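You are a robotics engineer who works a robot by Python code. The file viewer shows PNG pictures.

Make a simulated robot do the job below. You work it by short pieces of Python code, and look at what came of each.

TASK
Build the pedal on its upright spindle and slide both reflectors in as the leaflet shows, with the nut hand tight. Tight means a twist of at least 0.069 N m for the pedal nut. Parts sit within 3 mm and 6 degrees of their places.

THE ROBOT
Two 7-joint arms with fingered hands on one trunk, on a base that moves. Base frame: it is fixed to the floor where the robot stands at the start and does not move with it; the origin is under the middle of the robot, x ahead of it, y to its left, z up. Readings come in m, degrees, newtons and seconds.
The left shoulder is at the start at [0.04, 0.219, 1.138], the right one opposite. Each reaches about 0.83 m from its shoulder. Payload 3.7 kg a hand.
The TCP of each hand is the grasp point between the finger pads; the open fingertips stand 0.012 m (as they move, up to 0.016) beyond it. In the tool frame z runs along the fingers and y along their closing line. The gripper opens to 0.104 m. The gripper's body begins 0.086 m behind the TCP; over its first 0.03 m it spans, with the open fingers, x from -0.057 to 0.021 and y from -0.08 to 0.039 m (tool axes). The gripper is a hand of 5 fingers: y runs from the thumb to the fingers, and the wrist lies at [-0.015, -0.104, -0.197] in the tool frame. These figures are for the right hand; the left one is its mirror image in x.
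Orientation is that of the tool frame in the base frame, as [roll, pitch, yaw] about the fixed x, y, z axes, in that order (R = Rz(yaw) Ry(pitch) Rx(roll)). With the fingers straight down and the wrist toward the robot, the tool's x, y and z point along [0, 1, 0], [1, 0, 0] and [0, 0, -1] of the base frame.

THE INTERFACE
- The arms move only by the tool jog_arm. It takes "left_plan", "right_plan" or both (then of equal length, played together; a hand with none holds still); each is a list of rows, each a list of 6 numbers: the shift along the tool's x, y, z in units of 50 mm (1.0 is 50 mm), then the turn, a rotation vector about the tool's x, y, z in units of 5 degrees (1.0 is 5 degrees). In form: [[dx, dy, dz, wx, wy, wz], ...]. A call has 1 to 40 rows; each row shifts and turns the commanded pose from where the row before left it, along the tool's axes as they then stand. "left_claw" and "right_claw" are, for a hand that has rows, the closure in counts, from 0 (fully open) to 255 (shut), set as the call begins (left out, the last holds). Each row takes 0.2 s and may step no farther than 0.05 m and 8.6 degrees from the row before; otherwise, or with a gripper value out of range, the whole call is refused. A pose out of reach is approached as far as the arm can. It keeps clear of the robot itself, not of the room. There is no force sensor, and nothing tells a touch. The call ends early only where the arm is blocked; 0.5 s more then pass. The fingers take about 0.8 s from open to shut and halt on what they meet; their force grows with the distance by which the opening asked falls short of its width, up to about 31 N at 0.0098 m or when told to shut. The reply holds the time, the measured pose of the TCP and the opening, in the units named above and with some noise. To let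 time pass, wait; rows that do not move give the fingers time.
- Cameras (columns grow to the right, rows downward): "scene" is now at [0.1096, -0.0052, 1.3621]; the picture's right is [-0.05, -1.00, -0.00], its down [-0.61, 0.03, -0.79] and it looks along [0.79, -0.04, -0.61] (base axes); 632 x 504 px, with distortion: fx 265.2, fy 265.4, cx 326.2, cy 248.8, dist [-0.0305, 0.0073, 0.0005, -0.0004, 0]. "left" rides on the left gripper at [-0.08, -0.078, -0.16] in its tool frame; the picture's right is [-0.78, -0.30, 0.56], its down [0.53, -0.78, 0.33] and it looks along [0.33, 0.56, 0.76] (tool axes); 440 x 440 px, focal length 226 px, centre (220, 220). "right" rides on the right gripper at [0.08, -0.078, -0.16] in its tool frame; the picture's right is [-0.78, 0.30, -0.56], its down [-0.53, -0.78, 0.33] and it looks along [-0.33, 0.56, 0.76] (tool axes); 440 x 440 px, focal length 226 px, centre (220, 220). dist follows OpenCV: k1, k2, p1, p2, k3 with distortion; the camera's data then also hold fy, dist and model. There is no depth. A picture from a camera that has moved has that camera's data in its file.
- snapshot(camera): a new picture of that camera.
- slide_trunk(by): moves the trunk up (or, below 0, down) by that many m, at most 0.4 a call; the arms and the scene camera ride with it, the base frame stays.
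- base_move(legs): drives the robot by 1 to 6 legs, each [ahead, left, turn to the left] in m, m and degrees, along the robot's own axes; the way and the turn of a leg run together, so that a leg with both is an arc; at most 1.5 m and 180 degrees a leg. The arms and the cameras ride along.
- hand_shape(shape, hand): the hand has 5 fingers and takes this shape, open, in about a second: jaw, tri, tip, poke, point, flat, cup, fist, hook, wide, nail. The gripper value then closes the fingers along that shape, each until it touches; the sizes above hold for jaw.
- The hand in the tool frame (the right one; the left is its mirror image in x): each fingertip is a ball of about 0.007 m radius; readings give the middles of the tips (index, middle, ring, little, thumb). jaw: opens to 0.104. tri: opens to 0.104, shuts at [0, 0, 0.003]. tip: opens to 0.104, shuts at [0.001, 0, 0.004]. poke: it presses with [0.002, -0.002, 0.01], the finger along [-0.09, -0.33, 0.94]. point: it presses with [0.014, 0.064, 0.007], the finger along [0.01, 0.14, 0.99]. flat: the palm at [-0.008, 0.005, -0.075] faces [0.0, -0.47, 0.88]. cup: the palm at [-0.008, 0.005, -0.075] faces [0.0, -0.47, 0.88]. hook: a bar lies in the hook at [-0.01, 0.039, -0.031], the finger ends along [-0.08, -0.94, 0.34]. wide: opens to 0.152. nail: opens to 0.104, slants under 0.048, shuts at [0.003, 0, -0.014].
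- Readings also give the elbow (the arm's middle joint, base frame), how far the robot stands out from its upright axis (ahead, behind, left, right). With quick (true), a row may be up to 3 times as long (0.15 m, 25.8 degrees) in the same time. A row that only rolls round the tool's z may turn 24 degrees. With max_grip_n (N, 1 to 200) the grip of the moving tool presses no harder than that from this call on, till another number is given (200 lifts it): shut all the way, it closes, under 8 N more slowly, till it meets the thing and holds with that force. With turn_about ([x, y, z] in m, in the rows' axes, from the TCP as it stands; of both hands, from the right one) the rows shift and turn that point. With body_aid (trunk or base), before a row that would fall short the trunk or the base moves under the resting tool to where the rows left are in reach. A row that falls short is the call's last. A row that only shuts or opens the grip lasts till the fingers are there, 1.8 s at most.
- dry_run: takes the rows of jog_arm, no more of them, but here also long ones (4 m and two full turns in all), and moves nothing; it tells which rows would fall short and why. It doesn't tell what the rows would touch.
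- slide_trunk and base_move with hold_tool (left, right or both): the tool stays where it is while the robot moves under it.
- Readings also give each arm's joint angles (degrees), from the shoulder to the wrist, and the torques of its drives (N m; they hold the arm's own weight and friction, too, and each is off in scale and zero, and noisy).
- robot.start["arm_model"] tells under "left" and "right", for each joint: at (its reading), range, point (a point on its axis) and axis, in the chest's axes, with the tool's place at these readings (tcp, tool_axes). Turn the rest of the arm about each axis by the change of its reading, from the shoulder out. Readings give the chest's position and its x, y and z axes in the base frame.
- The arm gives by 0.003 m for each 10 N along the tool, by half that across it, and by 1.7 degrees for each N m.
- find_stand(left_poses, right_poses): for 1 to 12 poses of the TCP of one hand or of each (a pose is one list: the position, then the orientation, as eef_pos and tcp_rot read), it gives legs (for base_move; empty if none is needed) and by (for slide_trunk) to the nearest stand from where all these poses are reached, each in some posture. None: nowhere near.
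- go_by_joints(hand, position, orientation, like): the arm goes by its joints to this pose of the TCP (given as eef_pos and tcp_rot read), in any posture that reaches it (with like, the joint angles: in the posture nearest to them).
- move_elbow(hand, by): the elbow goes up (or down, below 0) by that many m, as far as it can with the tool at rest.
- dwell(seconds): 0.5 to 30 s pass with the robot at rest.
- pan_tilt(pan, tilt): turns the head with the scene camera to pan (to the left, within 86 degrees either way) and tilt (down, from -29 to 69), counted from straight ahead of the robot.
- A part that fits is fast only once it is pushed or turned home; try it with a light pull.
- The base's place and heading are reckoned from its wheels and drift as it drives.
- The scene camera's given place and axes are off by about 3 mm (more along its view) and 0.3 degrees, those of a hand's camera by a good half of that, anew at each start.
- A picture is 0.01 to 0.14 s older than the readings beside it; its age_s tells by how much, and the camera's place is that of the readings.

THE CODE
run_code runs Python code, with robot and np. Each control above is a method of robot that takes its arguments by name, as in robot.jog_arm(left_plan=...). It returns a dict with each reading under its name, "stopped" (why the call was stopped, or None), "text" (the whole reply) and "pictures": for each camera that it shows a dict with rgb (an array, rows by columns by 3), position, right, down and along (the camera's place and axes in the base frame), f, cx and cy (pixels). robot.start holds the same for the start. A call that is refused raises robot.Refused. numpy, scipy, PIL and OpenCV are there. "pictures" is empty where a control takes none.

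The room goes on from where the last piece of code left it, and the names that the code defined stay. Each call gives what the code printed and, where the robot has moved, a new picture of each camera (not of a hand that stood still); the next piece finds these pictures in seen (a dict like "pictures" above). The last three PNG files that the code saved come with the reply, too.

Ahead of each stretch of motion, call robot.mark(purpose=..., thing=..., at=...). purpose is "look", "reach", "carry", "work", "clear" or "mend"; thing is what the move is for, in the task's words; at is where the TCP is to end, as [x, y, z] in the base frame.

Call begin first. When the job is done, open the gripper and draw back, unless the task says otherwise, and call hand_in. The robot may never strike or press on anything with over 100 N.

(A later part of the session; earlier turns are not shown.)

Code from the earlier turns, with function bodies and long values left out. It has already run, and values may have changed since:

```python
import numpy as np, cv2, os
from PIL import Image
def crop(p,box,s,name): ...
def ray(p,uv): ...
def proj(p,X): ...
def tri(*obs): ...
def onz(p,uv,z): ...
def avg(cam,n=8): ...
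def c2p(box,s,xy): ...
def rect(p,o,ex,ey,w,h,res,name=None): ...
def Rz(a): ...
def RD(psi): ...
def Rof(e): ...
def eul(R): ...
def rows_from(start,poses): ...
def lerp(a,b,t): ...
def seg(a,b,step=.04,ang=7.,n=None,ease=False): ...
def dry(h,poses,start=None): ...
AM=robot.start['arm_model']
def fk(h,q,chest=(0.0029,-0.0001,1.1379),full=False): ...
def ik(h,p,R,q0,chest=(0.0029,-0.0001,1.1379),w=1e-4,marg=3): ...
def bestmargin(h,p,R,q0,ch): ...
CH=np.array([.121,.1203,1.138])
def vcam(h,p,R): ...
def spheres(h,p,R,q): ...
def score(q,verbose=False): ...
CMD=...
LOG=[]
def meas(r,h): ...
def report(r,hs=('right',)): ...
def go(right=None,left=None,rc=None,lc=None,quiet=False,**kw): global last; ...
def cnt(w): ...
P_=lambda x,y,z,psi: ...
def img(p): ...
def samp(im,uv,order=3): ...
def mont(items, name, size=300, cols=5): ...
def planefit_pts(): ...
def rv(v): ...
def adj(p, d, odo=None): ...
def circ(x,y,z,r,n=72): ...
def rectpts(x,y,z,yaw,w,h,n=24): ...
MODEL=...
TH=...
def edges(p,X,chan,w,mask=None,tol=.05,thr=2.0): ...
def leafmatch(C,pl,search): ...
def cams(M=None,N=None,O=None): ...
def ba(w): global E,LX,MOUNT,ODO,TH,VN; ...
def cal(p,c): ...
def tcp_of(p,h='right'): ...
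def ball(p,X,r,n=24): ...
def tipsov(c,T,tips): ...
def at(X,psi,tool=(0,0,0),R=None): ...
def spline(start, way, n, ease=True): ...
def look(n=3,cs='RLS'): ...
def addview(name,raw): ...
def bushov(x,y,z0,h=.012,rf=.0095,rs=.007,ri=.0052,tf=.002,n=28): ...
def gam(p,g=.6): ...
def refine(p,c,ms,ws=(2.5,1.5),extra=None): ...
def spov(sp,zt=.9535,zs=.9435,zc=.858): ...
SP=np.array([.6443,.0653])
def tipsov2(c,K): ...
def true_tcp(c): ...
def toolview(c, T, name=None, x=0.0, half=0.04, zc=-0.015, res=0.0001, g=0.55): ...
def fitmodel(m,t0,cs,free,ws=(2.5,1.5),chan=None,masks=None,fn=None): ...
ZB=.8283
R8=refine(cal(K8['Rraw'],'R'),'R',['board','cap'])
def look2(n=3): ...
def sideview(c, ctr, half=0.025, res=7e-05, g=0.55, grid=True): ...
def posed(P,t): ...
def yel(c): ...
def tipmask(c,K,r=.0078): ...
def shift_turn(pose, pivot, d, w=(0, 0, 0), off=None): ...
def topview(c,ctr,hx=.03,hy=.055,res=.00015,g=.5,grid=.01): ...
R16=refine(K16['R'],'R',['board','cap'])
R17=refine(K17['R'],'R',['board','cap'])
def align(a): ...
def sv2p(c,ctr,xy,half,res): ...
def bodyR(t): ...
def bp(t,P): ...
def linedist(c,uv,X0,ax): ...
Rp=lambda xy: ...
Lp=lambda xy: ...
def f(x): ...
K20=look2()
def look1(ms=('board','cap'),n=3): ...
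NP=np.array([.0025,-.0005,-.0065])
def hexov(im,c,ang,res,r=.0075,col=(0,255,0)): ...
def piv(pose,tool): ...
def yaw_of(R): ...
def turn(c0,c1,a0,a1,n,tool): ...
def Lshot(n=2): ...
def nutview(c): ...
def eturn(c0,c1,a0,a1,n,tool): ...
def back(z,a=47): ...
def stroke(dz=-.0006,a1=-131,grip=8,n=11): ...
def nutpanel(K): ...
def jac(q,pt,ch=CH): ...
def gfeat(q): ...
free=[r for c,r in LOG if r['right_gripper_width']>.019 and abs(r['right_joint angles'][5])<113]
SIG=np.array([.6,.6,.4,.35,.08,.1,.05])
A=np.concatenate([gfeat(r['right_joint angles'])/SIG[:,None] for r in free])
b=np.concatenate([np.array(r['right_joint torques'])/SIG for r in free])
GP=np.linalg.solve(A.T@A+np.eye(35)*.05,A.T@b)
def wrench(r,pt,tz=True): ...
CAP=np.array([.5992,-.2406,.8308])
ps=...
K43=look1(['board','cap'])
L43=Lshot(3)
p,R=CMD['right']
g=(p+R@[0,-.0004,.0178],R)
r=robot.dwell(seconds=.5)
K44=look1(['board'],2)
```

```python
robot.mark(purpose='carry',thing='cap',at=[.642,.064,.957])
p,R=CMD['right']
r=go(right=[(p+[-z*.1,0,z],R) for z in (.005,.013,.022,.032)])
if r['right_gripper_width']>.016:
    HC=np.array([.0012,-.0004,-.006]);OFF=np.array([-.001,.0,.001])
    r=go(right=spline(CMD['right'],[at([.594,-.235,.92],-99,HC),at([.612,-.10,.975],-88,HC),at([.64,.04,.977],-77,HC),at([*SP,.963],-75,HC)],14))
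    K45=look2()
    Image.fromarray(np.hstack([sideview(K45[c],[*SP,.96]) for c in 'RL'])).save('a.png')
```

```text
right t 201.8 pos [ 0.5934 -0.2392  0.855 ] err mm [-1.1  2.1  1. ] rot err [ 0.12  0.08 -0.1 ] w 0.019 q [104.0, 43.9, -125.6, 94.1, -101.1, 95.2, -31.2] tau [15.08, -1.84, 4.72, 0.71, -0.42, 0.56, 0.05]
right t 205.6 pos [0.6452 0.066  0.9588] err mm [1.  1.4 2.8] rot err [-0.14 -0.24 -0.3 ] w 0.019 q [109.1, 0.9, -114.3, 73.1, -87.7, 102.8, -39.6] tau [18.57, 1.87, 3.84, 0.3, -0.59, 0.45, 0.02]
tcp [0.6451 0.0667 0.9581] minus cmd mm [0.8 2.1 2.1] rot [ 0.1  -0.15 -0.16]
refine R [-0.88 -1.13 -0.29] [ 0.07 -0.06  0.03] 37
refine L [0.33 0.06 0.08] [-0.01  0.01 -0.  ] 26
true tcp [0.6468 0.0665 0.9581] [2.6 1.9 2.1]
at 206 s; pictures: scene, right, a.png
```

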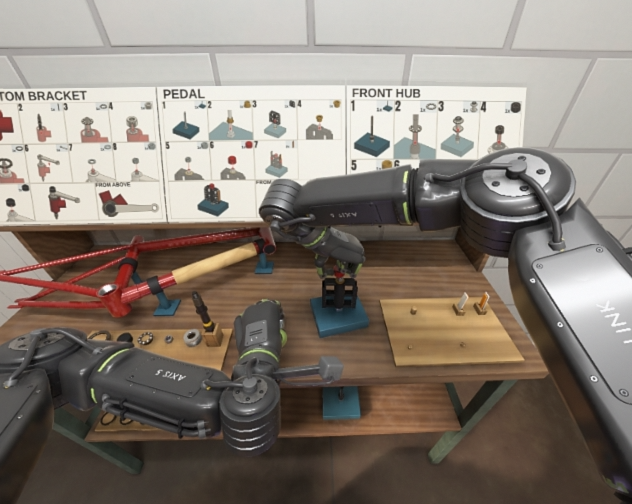

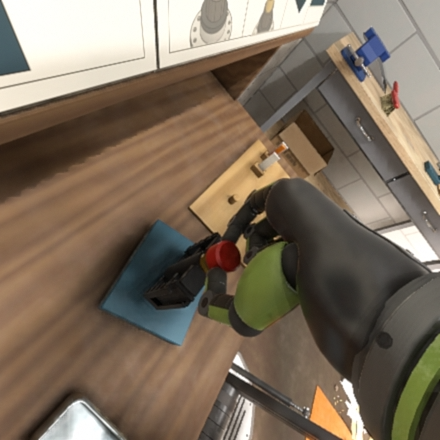

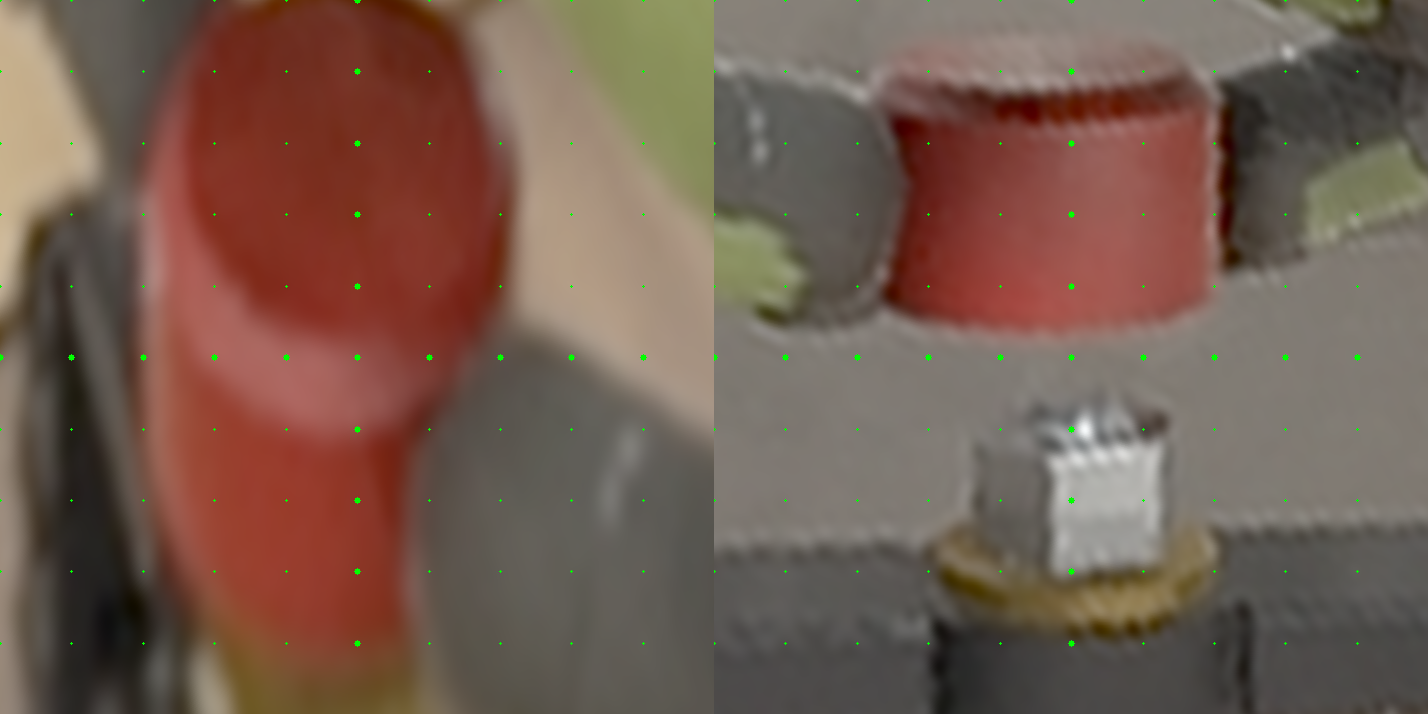

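```python
p,R=CMD['right'];g1=(p+[-.0027,-.0012,-.005],R);g2=(g1[0]+[0,0,-.0095],R)
r=go(right=seg(CMD['right'],g1,n=2)+seg(g1,g2,n=3))
print(wrench(r,[*SP,.96],False)[0])
K46=look2()
Image.fromarray(np.hstack([sideview(K46[c],[*SP,.95]) for c in 'RL'])).save('a.png')
```

```text
right t 206.9 pos [0.6419 0.0644 0.9413] err mm [ 0.4  1.  -0.2] rot err [-0.14 -0.24 -0.3 ] w 0.019 q [107.8, 1.3, -115.0, 74.8, -88.4, 101.7, -37.8] tau [18.06, 1.4, 4.14, 0.28, -0.61, 0.55, 0.03]
[ 0.3936 -0.0395 -0.2866]
tcp [0.6404 0.0645 0.9422] minus cmd mm [-1.2  1.1  0.7] rot [ 0.05 -0.13 -0.23]
refine R [-0.02 -0.34  0.01] [ 0.03 -0.   -0.  ] 25
refine L [ 0.41 -0.05  0.09] [-0.    0.02 -0.  ] 27
true tcp [0.6407 0.0643 0.9423] [-0.8  0.9  0.8]
at 207 s; pictures: scene, right, a.png
```

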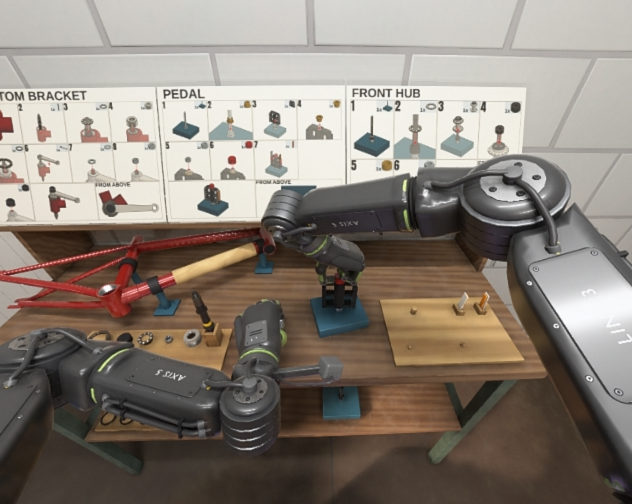

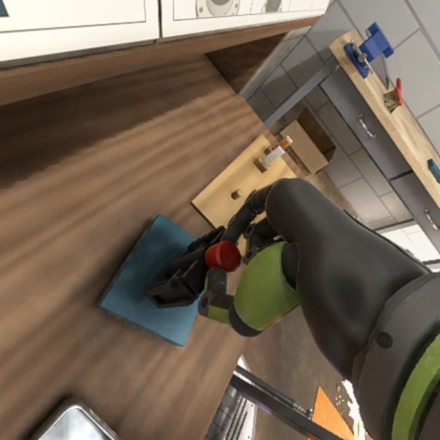

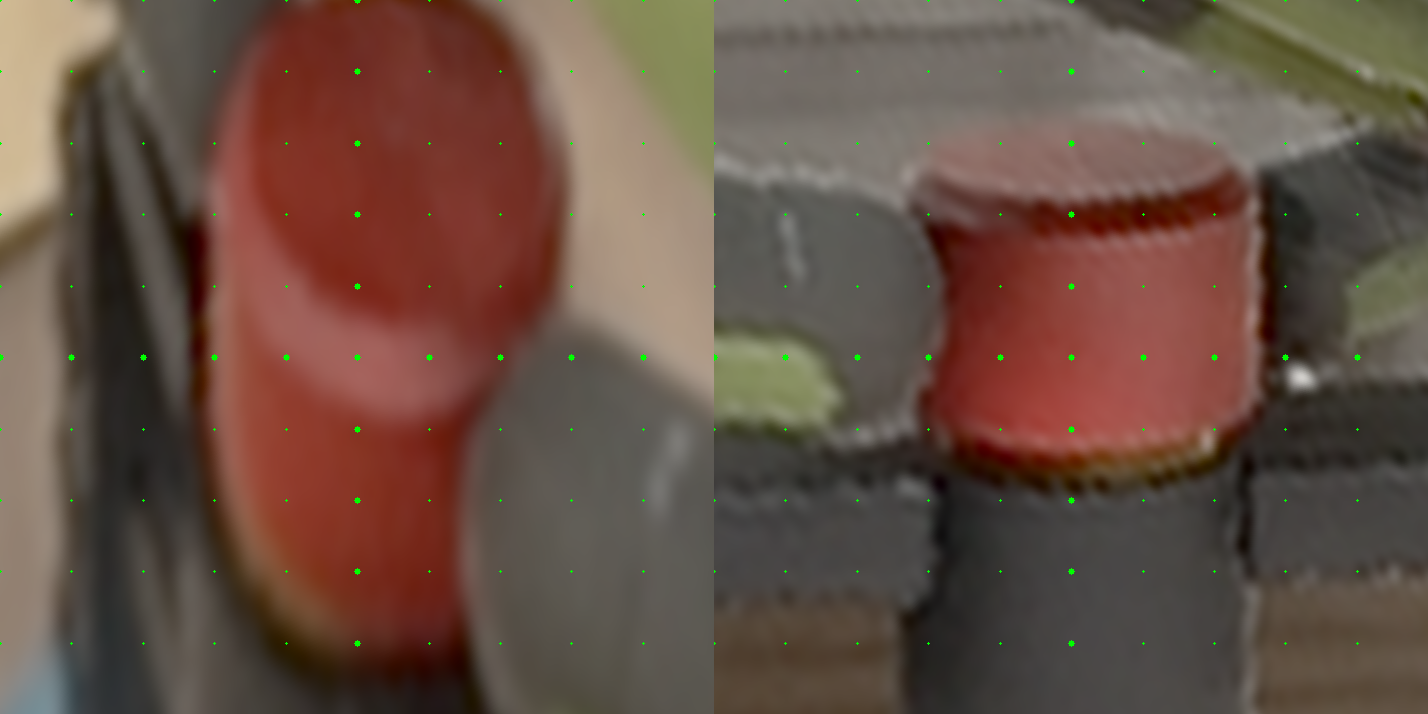

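```python
CAPM=lambda t:posed(np.r_[circ(0,0,0,.012,48),circ(0,0,.014,.012,48),circ(0,0,.016,.0102,48)],t)
K=K46
def red(c):
    q=dict(c);f=img(c);y=(f[...,0]-f[...,1])/(f.sum(-1)+30)*300;q['f32']=np.repeat(y[...,None],3,-1);return q
for KK,z in ((K45,.9637),(K46,.948)):
    tc=fitmodel(None,[*SP,z,0,0],[red(KK['R']),red(KK['L'])],[0,1,2],ws=(3,2,1.5),chan=[1,0,0],masks=[tipmask(KK[c],KK,.009) for c in 'RL'],fn=CAPM)
    print((tc[:2]-SP)*1000,tc[2],'in tool',KK['T'][1].T@(tc[:3]-KK['T'][0]))
it=[(gam(K['R'],.45),proj(K['R'],[*SP,.945]),26,ov,'') for ov in (None,proj(K['R'],np.r_[CAPM(tc)[::2],circ(*SP,.9437,.01,36),circ(*SP,.8637,.012,36)]))]
it+=[(gam(K['R'],.6),proj(K['R'],[*SP,.85]),75,proj(K['R'],MODEL['base'](TH['base'])),''),(gam(K45['R'],.6),proj(K45['R'],[*SP,.85]),75,proj(K45['R'],MODEL['base'](TH['base'])),'')]
mont(it,'a.png',700,2)
```

```text
[2.3661 1.9487] 0.9645700635938718 in tool [ 0.     -0.0007 -0.0064]
[-2.2148  0.6411] 0.9484995042767125 in tool [ 0.0018 -0.0013 -0.0062]
at 207 s; pictures: a.png
```

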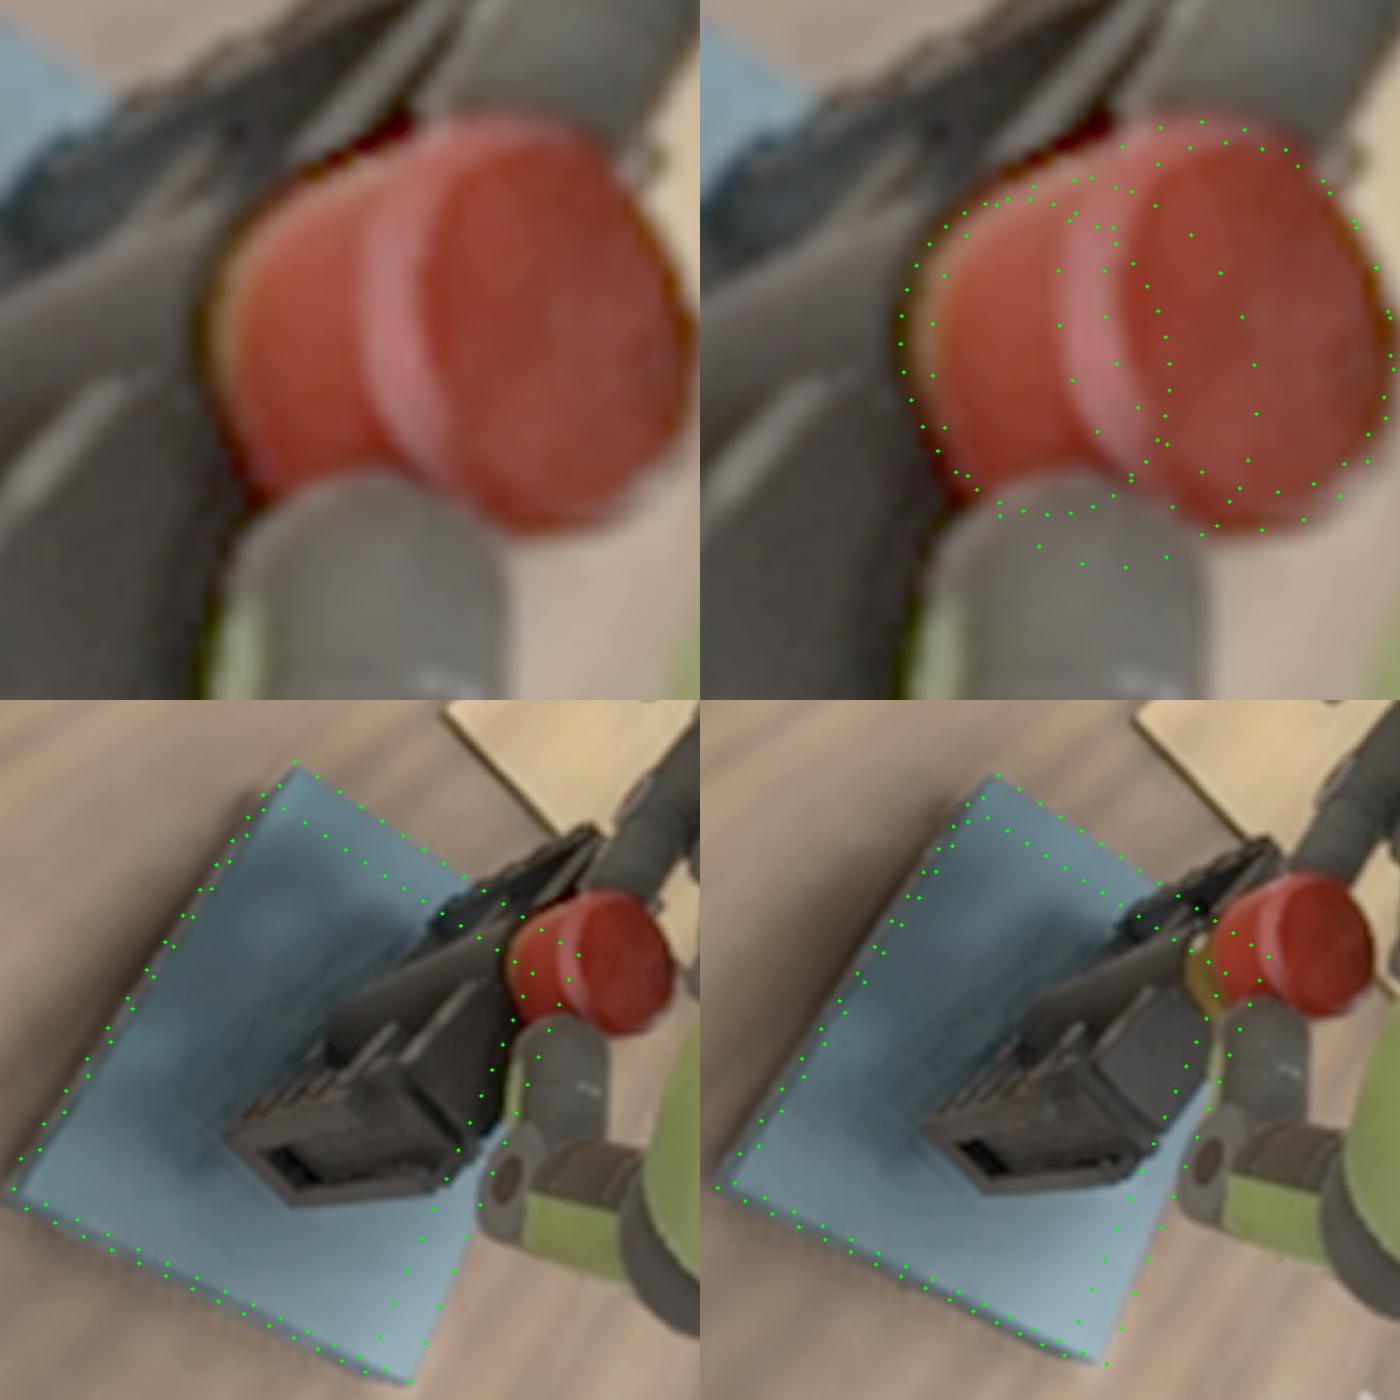

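```python
robot.mark(purpose='work',thing='cap',at=[.643,.065,.937])
p,R=CMD['right'];g1=(p+[.0011,.0003,-.0005],R);g2=(g1[0]+[0,0,-.0055],R)
r=go(right=[g1]+seg(g1,g2,n=4))
print(wrench(r,[*SP,.95],False)[0])
K47=look2()
Image.fromarray(np.hstack([sideview(K47[c],[*SP,.95]) for c in 'RL'])).save('a.png')
```

```text
right t 208.2 pos [0.6429 0.0644 0.9378] err mm [0.3 0.7 2.3] rot err [-0.12 -0.34 -0.3 ] w 0.0177 q [107.2, 1.1, -115.3, 74.4, -88.8, 101.3, -37.8] tau [16.31, 1.61, 4.09, 0.06, -0.14, 0.18, -0.13]
[-0.2573  0.7867 -3.6097]
tcp [0.6419 0.0641 0.9384] minus cmd mm [-0.8  0.4  2.9] rot [ 0.11 -0.25 -0.26]
refine R [-0.2  -0.14  0.09] [ 0.02 -0.02 -0.  ] 26
refine L [0.34 0.04 0.09] [-0.01  0.01 -0.  ] 26
true tcp [0.6422 0.0641 0.9382] [-0.5  0.4  2.7]
at 208 s; pictures: scene, right, a.png
```

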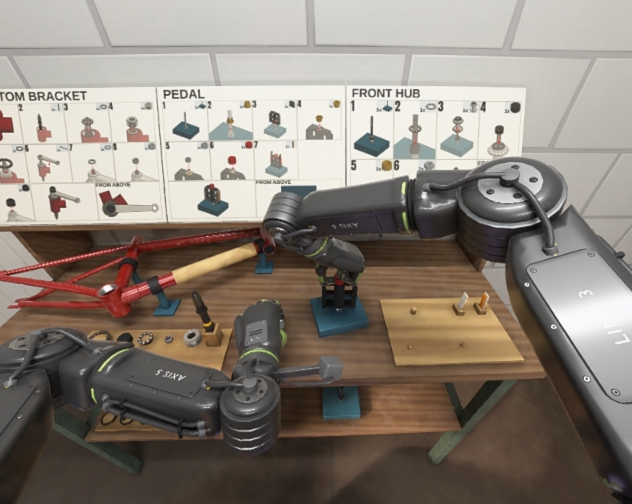

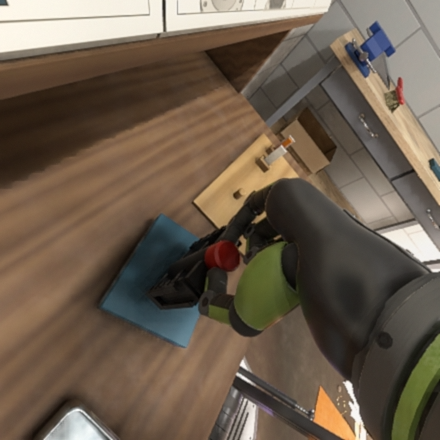

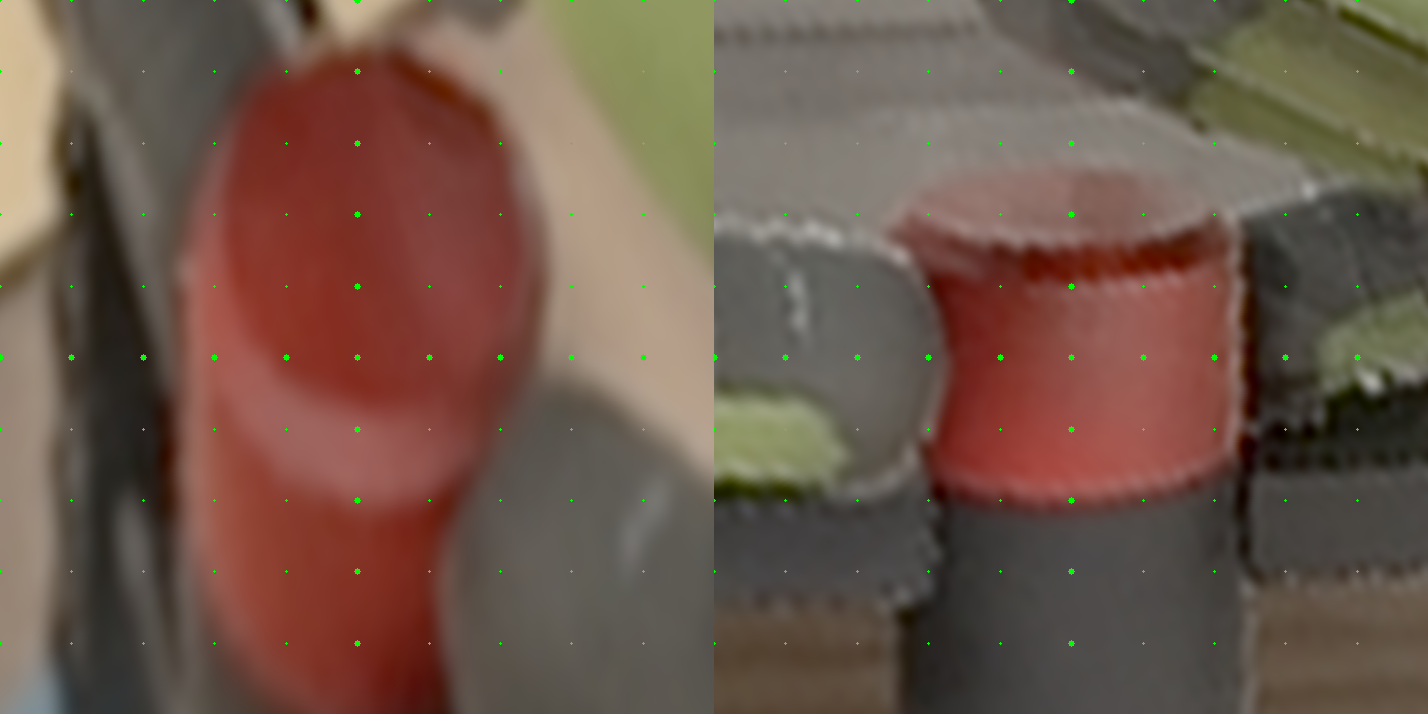

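```python
p,R=CMD['right']
go(right=[(p+[0,0,.0015],R)],rc=180,quiet=True)
g=(p+[-.001,0,.021],R)
go(right=seg(CMD['right'],g,n=3),quiet=True)
Lb=Lshot(3)
r=go(right=[g],rc=248,max_grip_n=10)
g2=(g[0]+[0,0,-.0095],R)
r=go(right=seg(g,g2,n=5));print(wrench(r,[*SP,.96],False)[0],r['right_fingertips'][0],r['right_fingertips'][4])
Lc=Lshot(3)
Image.fromarray(np.hstack([sideview(c,[*SP,.95]) for c in (Lb,Lc)])).save('a.png')
```

```text
refine L [0.26 0.11 0.11] [-0.01  0.01  0.  ] 26
right t 212.1 pos [0.6414 0.0658 0.9571] err mm [-0.2  2.1  0.6] rot err [-0.14 -0.24 -0.3 ] w 0.0035 q [109.0, 1.4, -114.2, 74.3, -87.8, 102.8, -38.9] tau [17.38, 1.98, 4.19, 0.28, -0.5, 0.59, -0.02]
right t 213.6 pos [0.6443 0.0652 0.9549] err mm [2.7 1.5 7.9] rot err [-0.21 -0.37 -0.4 ] w 0.0051 q [108.5, 1.1, -114.4, 73.9, -88.1, 102.7, -38.7] tau [12.65, 0.51, 3.2, 1.22, 0.42, -0.51, -0.22]
[ -0.118    1.6698 -10.738 ] [0.0039, 0.0093, -0.0147] [0.0033, -0.009, -0.0162]
refine L [0.31 0.01 0.12] [-0.    0.01 -0.  ] 26
at 214 s; pictures: scene, right, a.png
```

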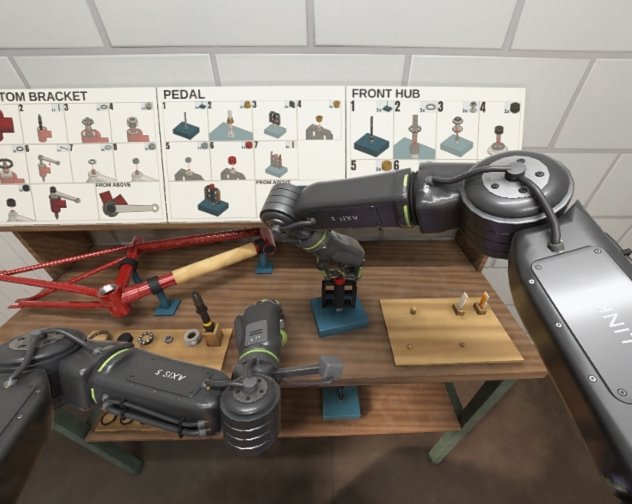

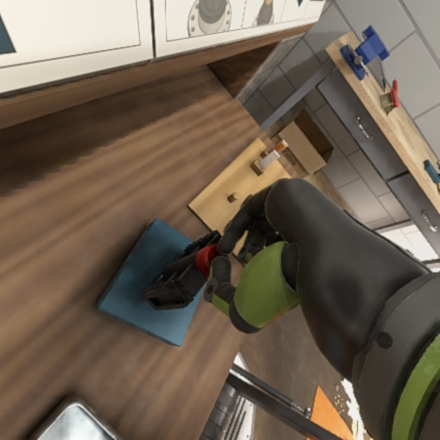

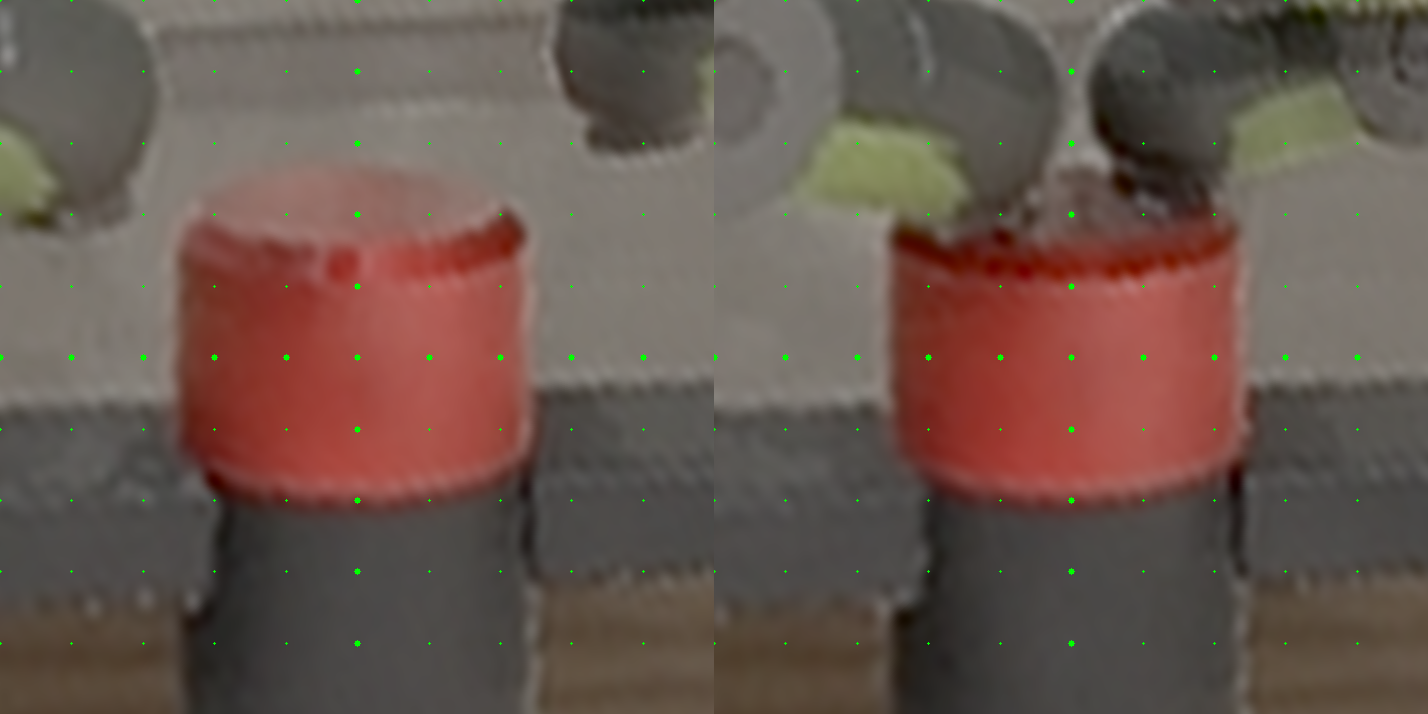

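```python
p,R=CMD['right']
r=go(right=seg(CMD['right'],(p+[-.001,0,-.006],R),n=3));print(wrench(r,[*SP,.96],False)[0],r['right_fingertips'][0],r['right_fingertips'][4])
Lc=Lshot(2)
robot.mark(purpose='clear',thing='cap',at=[.64,.03,.99])
r=go(right=[(p+[0,0,.003],R),(p+[0,0,.016],R),(p+[0,-.008,.03],R),(p+[0,-.025,.04],R)])
K48=look2(4)
Image.fromarray(np.hstack([sideview(c,[*SP,.95]) for c in (Lc,K48['L'])])).save('a.png')
crop(gam(K48['R'],.45),(110,210,230,330),9,'b.png')
```

```text
right t 214.7 pos [0.6416 0.0639 0.9526] err mm [ 1.   0.2 11.6] rot err [-0.33 -0.71 -0.4 ] w 0.0035 q [108.4, 1.3, -114.6, 74.0, -88.5, 102.4, -38.5] tau [7.37, -0.09, 1.41, 2.53, 1.36, -1.16, -0.24]
[ -0.5495   1.4972 -21.3604] [0.0044, 0.0067, -0.0152] [0.0038, -0.0069, -0.0164]
refine L [ 0.53  0.64 -0.08] [-0.04  0.03  0.02] 29
right t 216.0 pos [0.6418 0.0396 0.9872] err mm [0.2 0.9 0.2] rot err [ 0.07  0.12 -0.4 ] w 0.0055 q [112.6, 5.9, -113.1, 77.6, -87.0, 104.6, -41.2] tau [17.36, 0.89, 4.12, -0.37, -0.52, 0.6, -0.12]
tcp [0.6407 0.0382 0.9869] minus cmd mm [-1.  -0.5 -0.1] rot [ 0.08  0.08 -0.3 ]
refine R [-0.19 -1.14  0.47] [ 0.09 -0.01  0.02] 45
refine L [ 0.36  0.48 -0.07] [-0.03  0.02  0.01] 28
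true tcp [0.6418 0.0371 0.9868] [ 0.1 -1.6 -0.2]
at 216 s; pictures: scene, right, a.png, b.png
```

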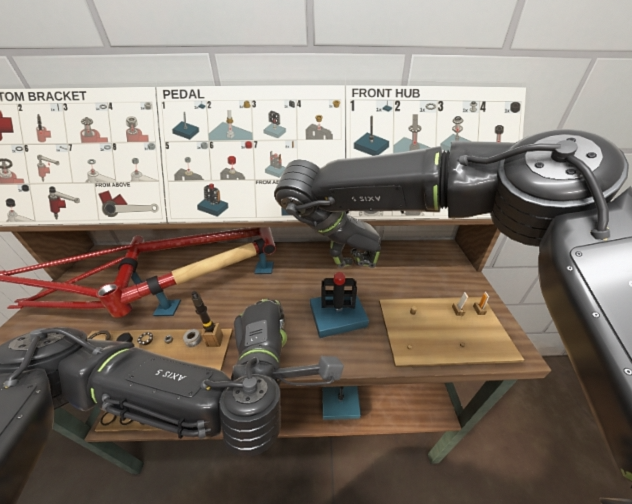

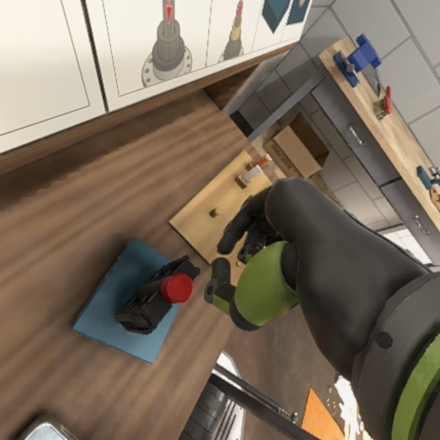

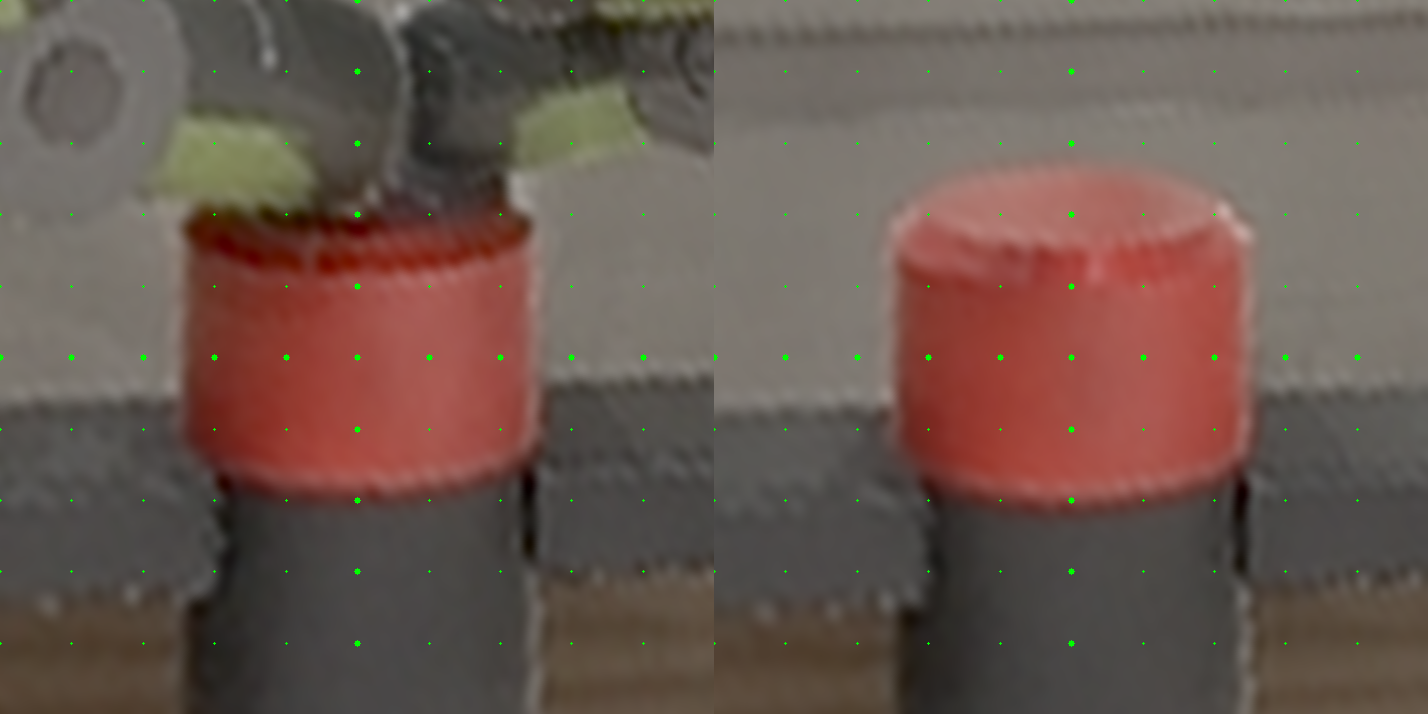

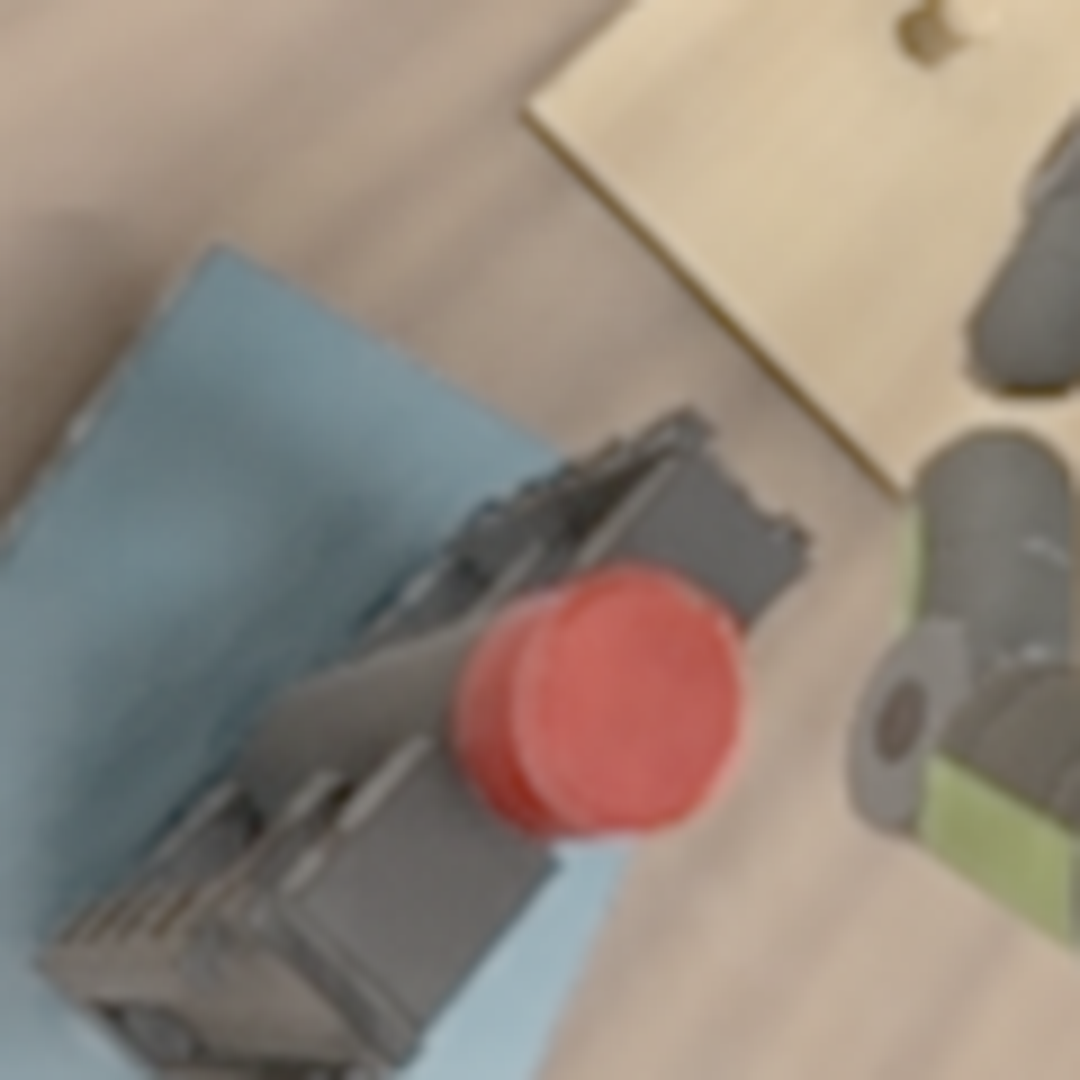

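```python
C=cams()
def tv(c,ctr,h=.016,res=.00006,g=.45,rot=0):
    Z=Rz(rot);e1=Z@[0,-1.,0];e2=Z@[-1.,0,0]
    im=rect(gam(c,g),np.array(ctr)-e1*h-e2*h,e1,e2,2*h+1e-7,2*h+1e-7,res).copy()
    for a in np.arange(-3,4)*.005:
        for b in np.arange(-3,4)*.005: cv2.circle(im,(int(round((a+h)/res)),int(round((b+h)/res))),2 if abs(a)<1e-6 or abs(b)<1e-6 else 1,(0,255,0),-1)
    return im
zr=.8968
row1=[tv(R16,[.6408+.0006,-.1216+.036,zr],rot=-.9),tv(C['R2'],[.6408-.0006,-.1216-.036,zr],rot=-.9),tv(K20['R'],[SP[0]-.036*.213,SP[1]+.036*.977,.8706+.0685],rot=12.3)]
row2=[tv(c,[.640,-.2375,.888],g=1,rot=-.9) for c in (K44['R'],C['R3'],C['R2'])]
Image.fromarray(np.vstack([np.hstack(row1),np.hstack(row2)])).save('a.png')
row3=[tv(c,[.639,-.290,.888],g=1,rot=-.9) for c in (K44['R'],K43['R'],C['R3'])]
row4=[tv(c,[.639,-.290,.888],g=1,rot=-.9) for c in (R8,C['R2'],R17)]
Image.fromarray(np.vstack([np.hstack(row3),np.hstack(row4)])).save('b.png')
```

```text
at 216 s; pictures: a.png, b.png
```

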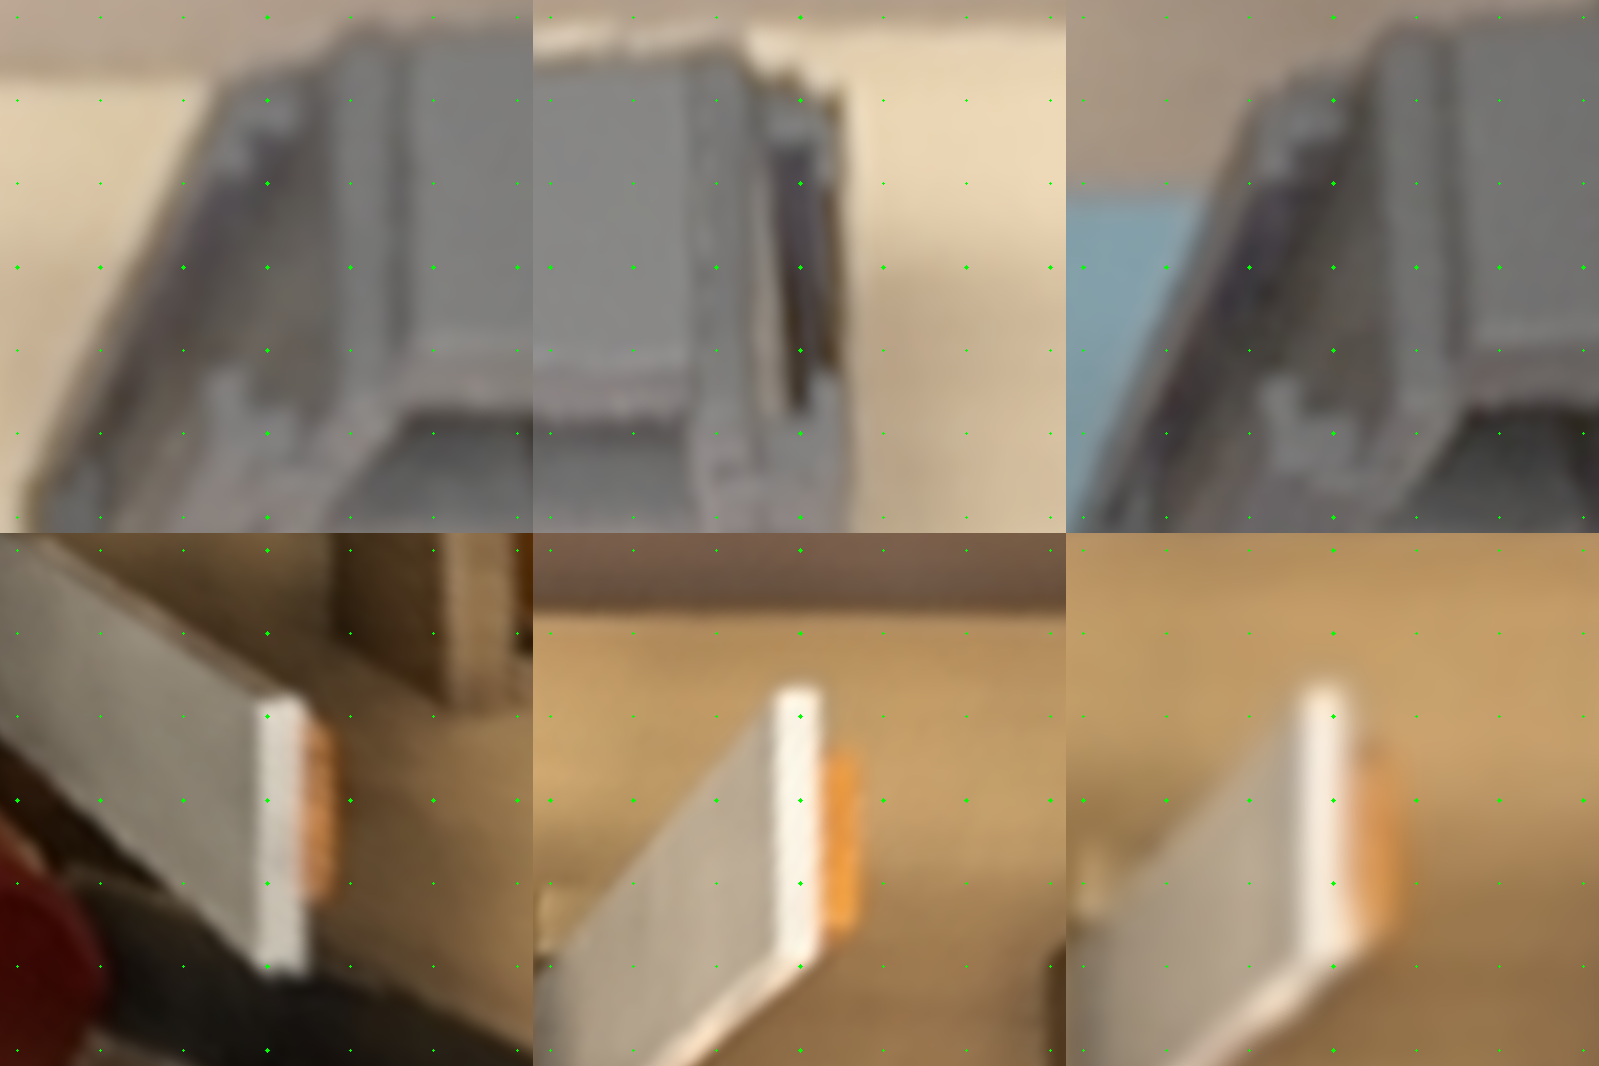

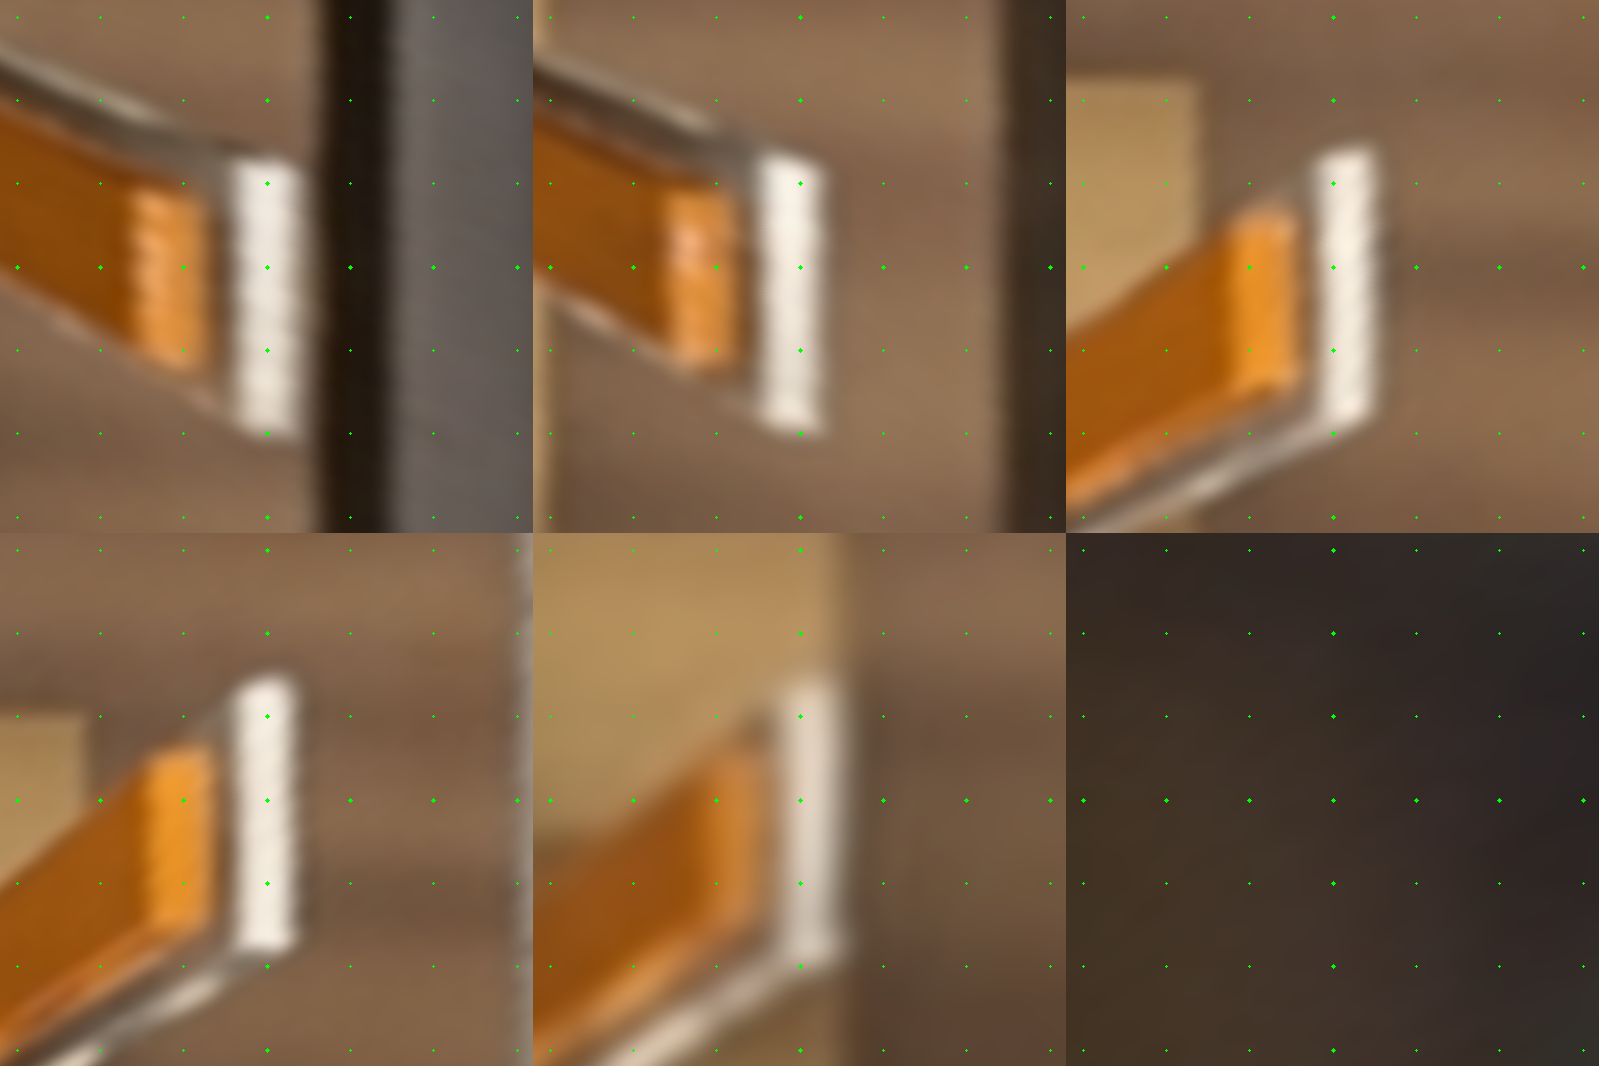

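```python
robot.mark(purpose='reach',thing='left reflector',at=[.637,-.289,.88])
r=robot.hand_shape(shape='tip',hand='right');last=r;print(r['right_fingertips'])
TP=np.array([.001,0,.003]);OFF=np.array([-.0005,.001,.001])
RF2=np.array([.6375,-.2886,.8885])
ps=spline(CMD['right'],[at([.638,-.13,.975],-83,TP),at(RF2+[0,.012,.05],-90,TP),at(RF2+[0,0,.012],-90.9,TP)],14)
r=go(right=ps,rc=cnt(.02));print(r['right_fingertips'])
K49=look1(['board'])
Image.fromarray(np.hstack([tv(K49['R'],RF2,h=.03,res=.0001,g=.7,rot=-.9)])).save('a.png')
it=[(gam(K49['R'],.7),(212,262),40,ov,'') for ov in (None,tipsov2(K49['R'],K49))];mont(it,'b.png',700,2)
print('in tool',K49['T'][1].T@(RF2-K49['T'][0]))
```

```text
[[0.0003, 0.0571, 0.002], [-0.0081, -0.004, -0.0482], [-0.0248, -0.0071, -0.0557], [-0.036, -0.0076, -0.0622], [0.0007, -0.0565, 0.0017]]
right t 221.2 pos [ 0.6358 -0.2898  0.9052] err mm [-1.2 -0.2  2.7] rot err [ 0.1 -0.  -0.2] w 0.0206 q [109.5, 46.8, -125.9, 86.8, -104.6, 92.6, -51.0] tau [15.48, -2.71, 5.15, 0.62, -0.54, 0.46, -0.06]
[[-0.0007, 0.0161, 0.0039], [-0.0081, -0.004, -0.0482], [-0.025, -0.0069, -0.0551], [-0.037, -0.0075, -0.0613], [0.0002, -0.0184, 0.003]]
tcp [ 0.6363 -0.29    0.9037] minus cmd mm [-0.7 -0.4  1.2] rot [ 0.15  0.11 -0.15]
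refine R [0.76 0.22 0.35] [-0.    0.05 -0.  ] 36
true tcp [ 0.6353 -0.2903  0.9038] [-1.7 -0.7  1.3]
in tool [ 0.0022 -0.0017  0.0153]
at 221 s; pictures: scene, right, a.png, b.png
```

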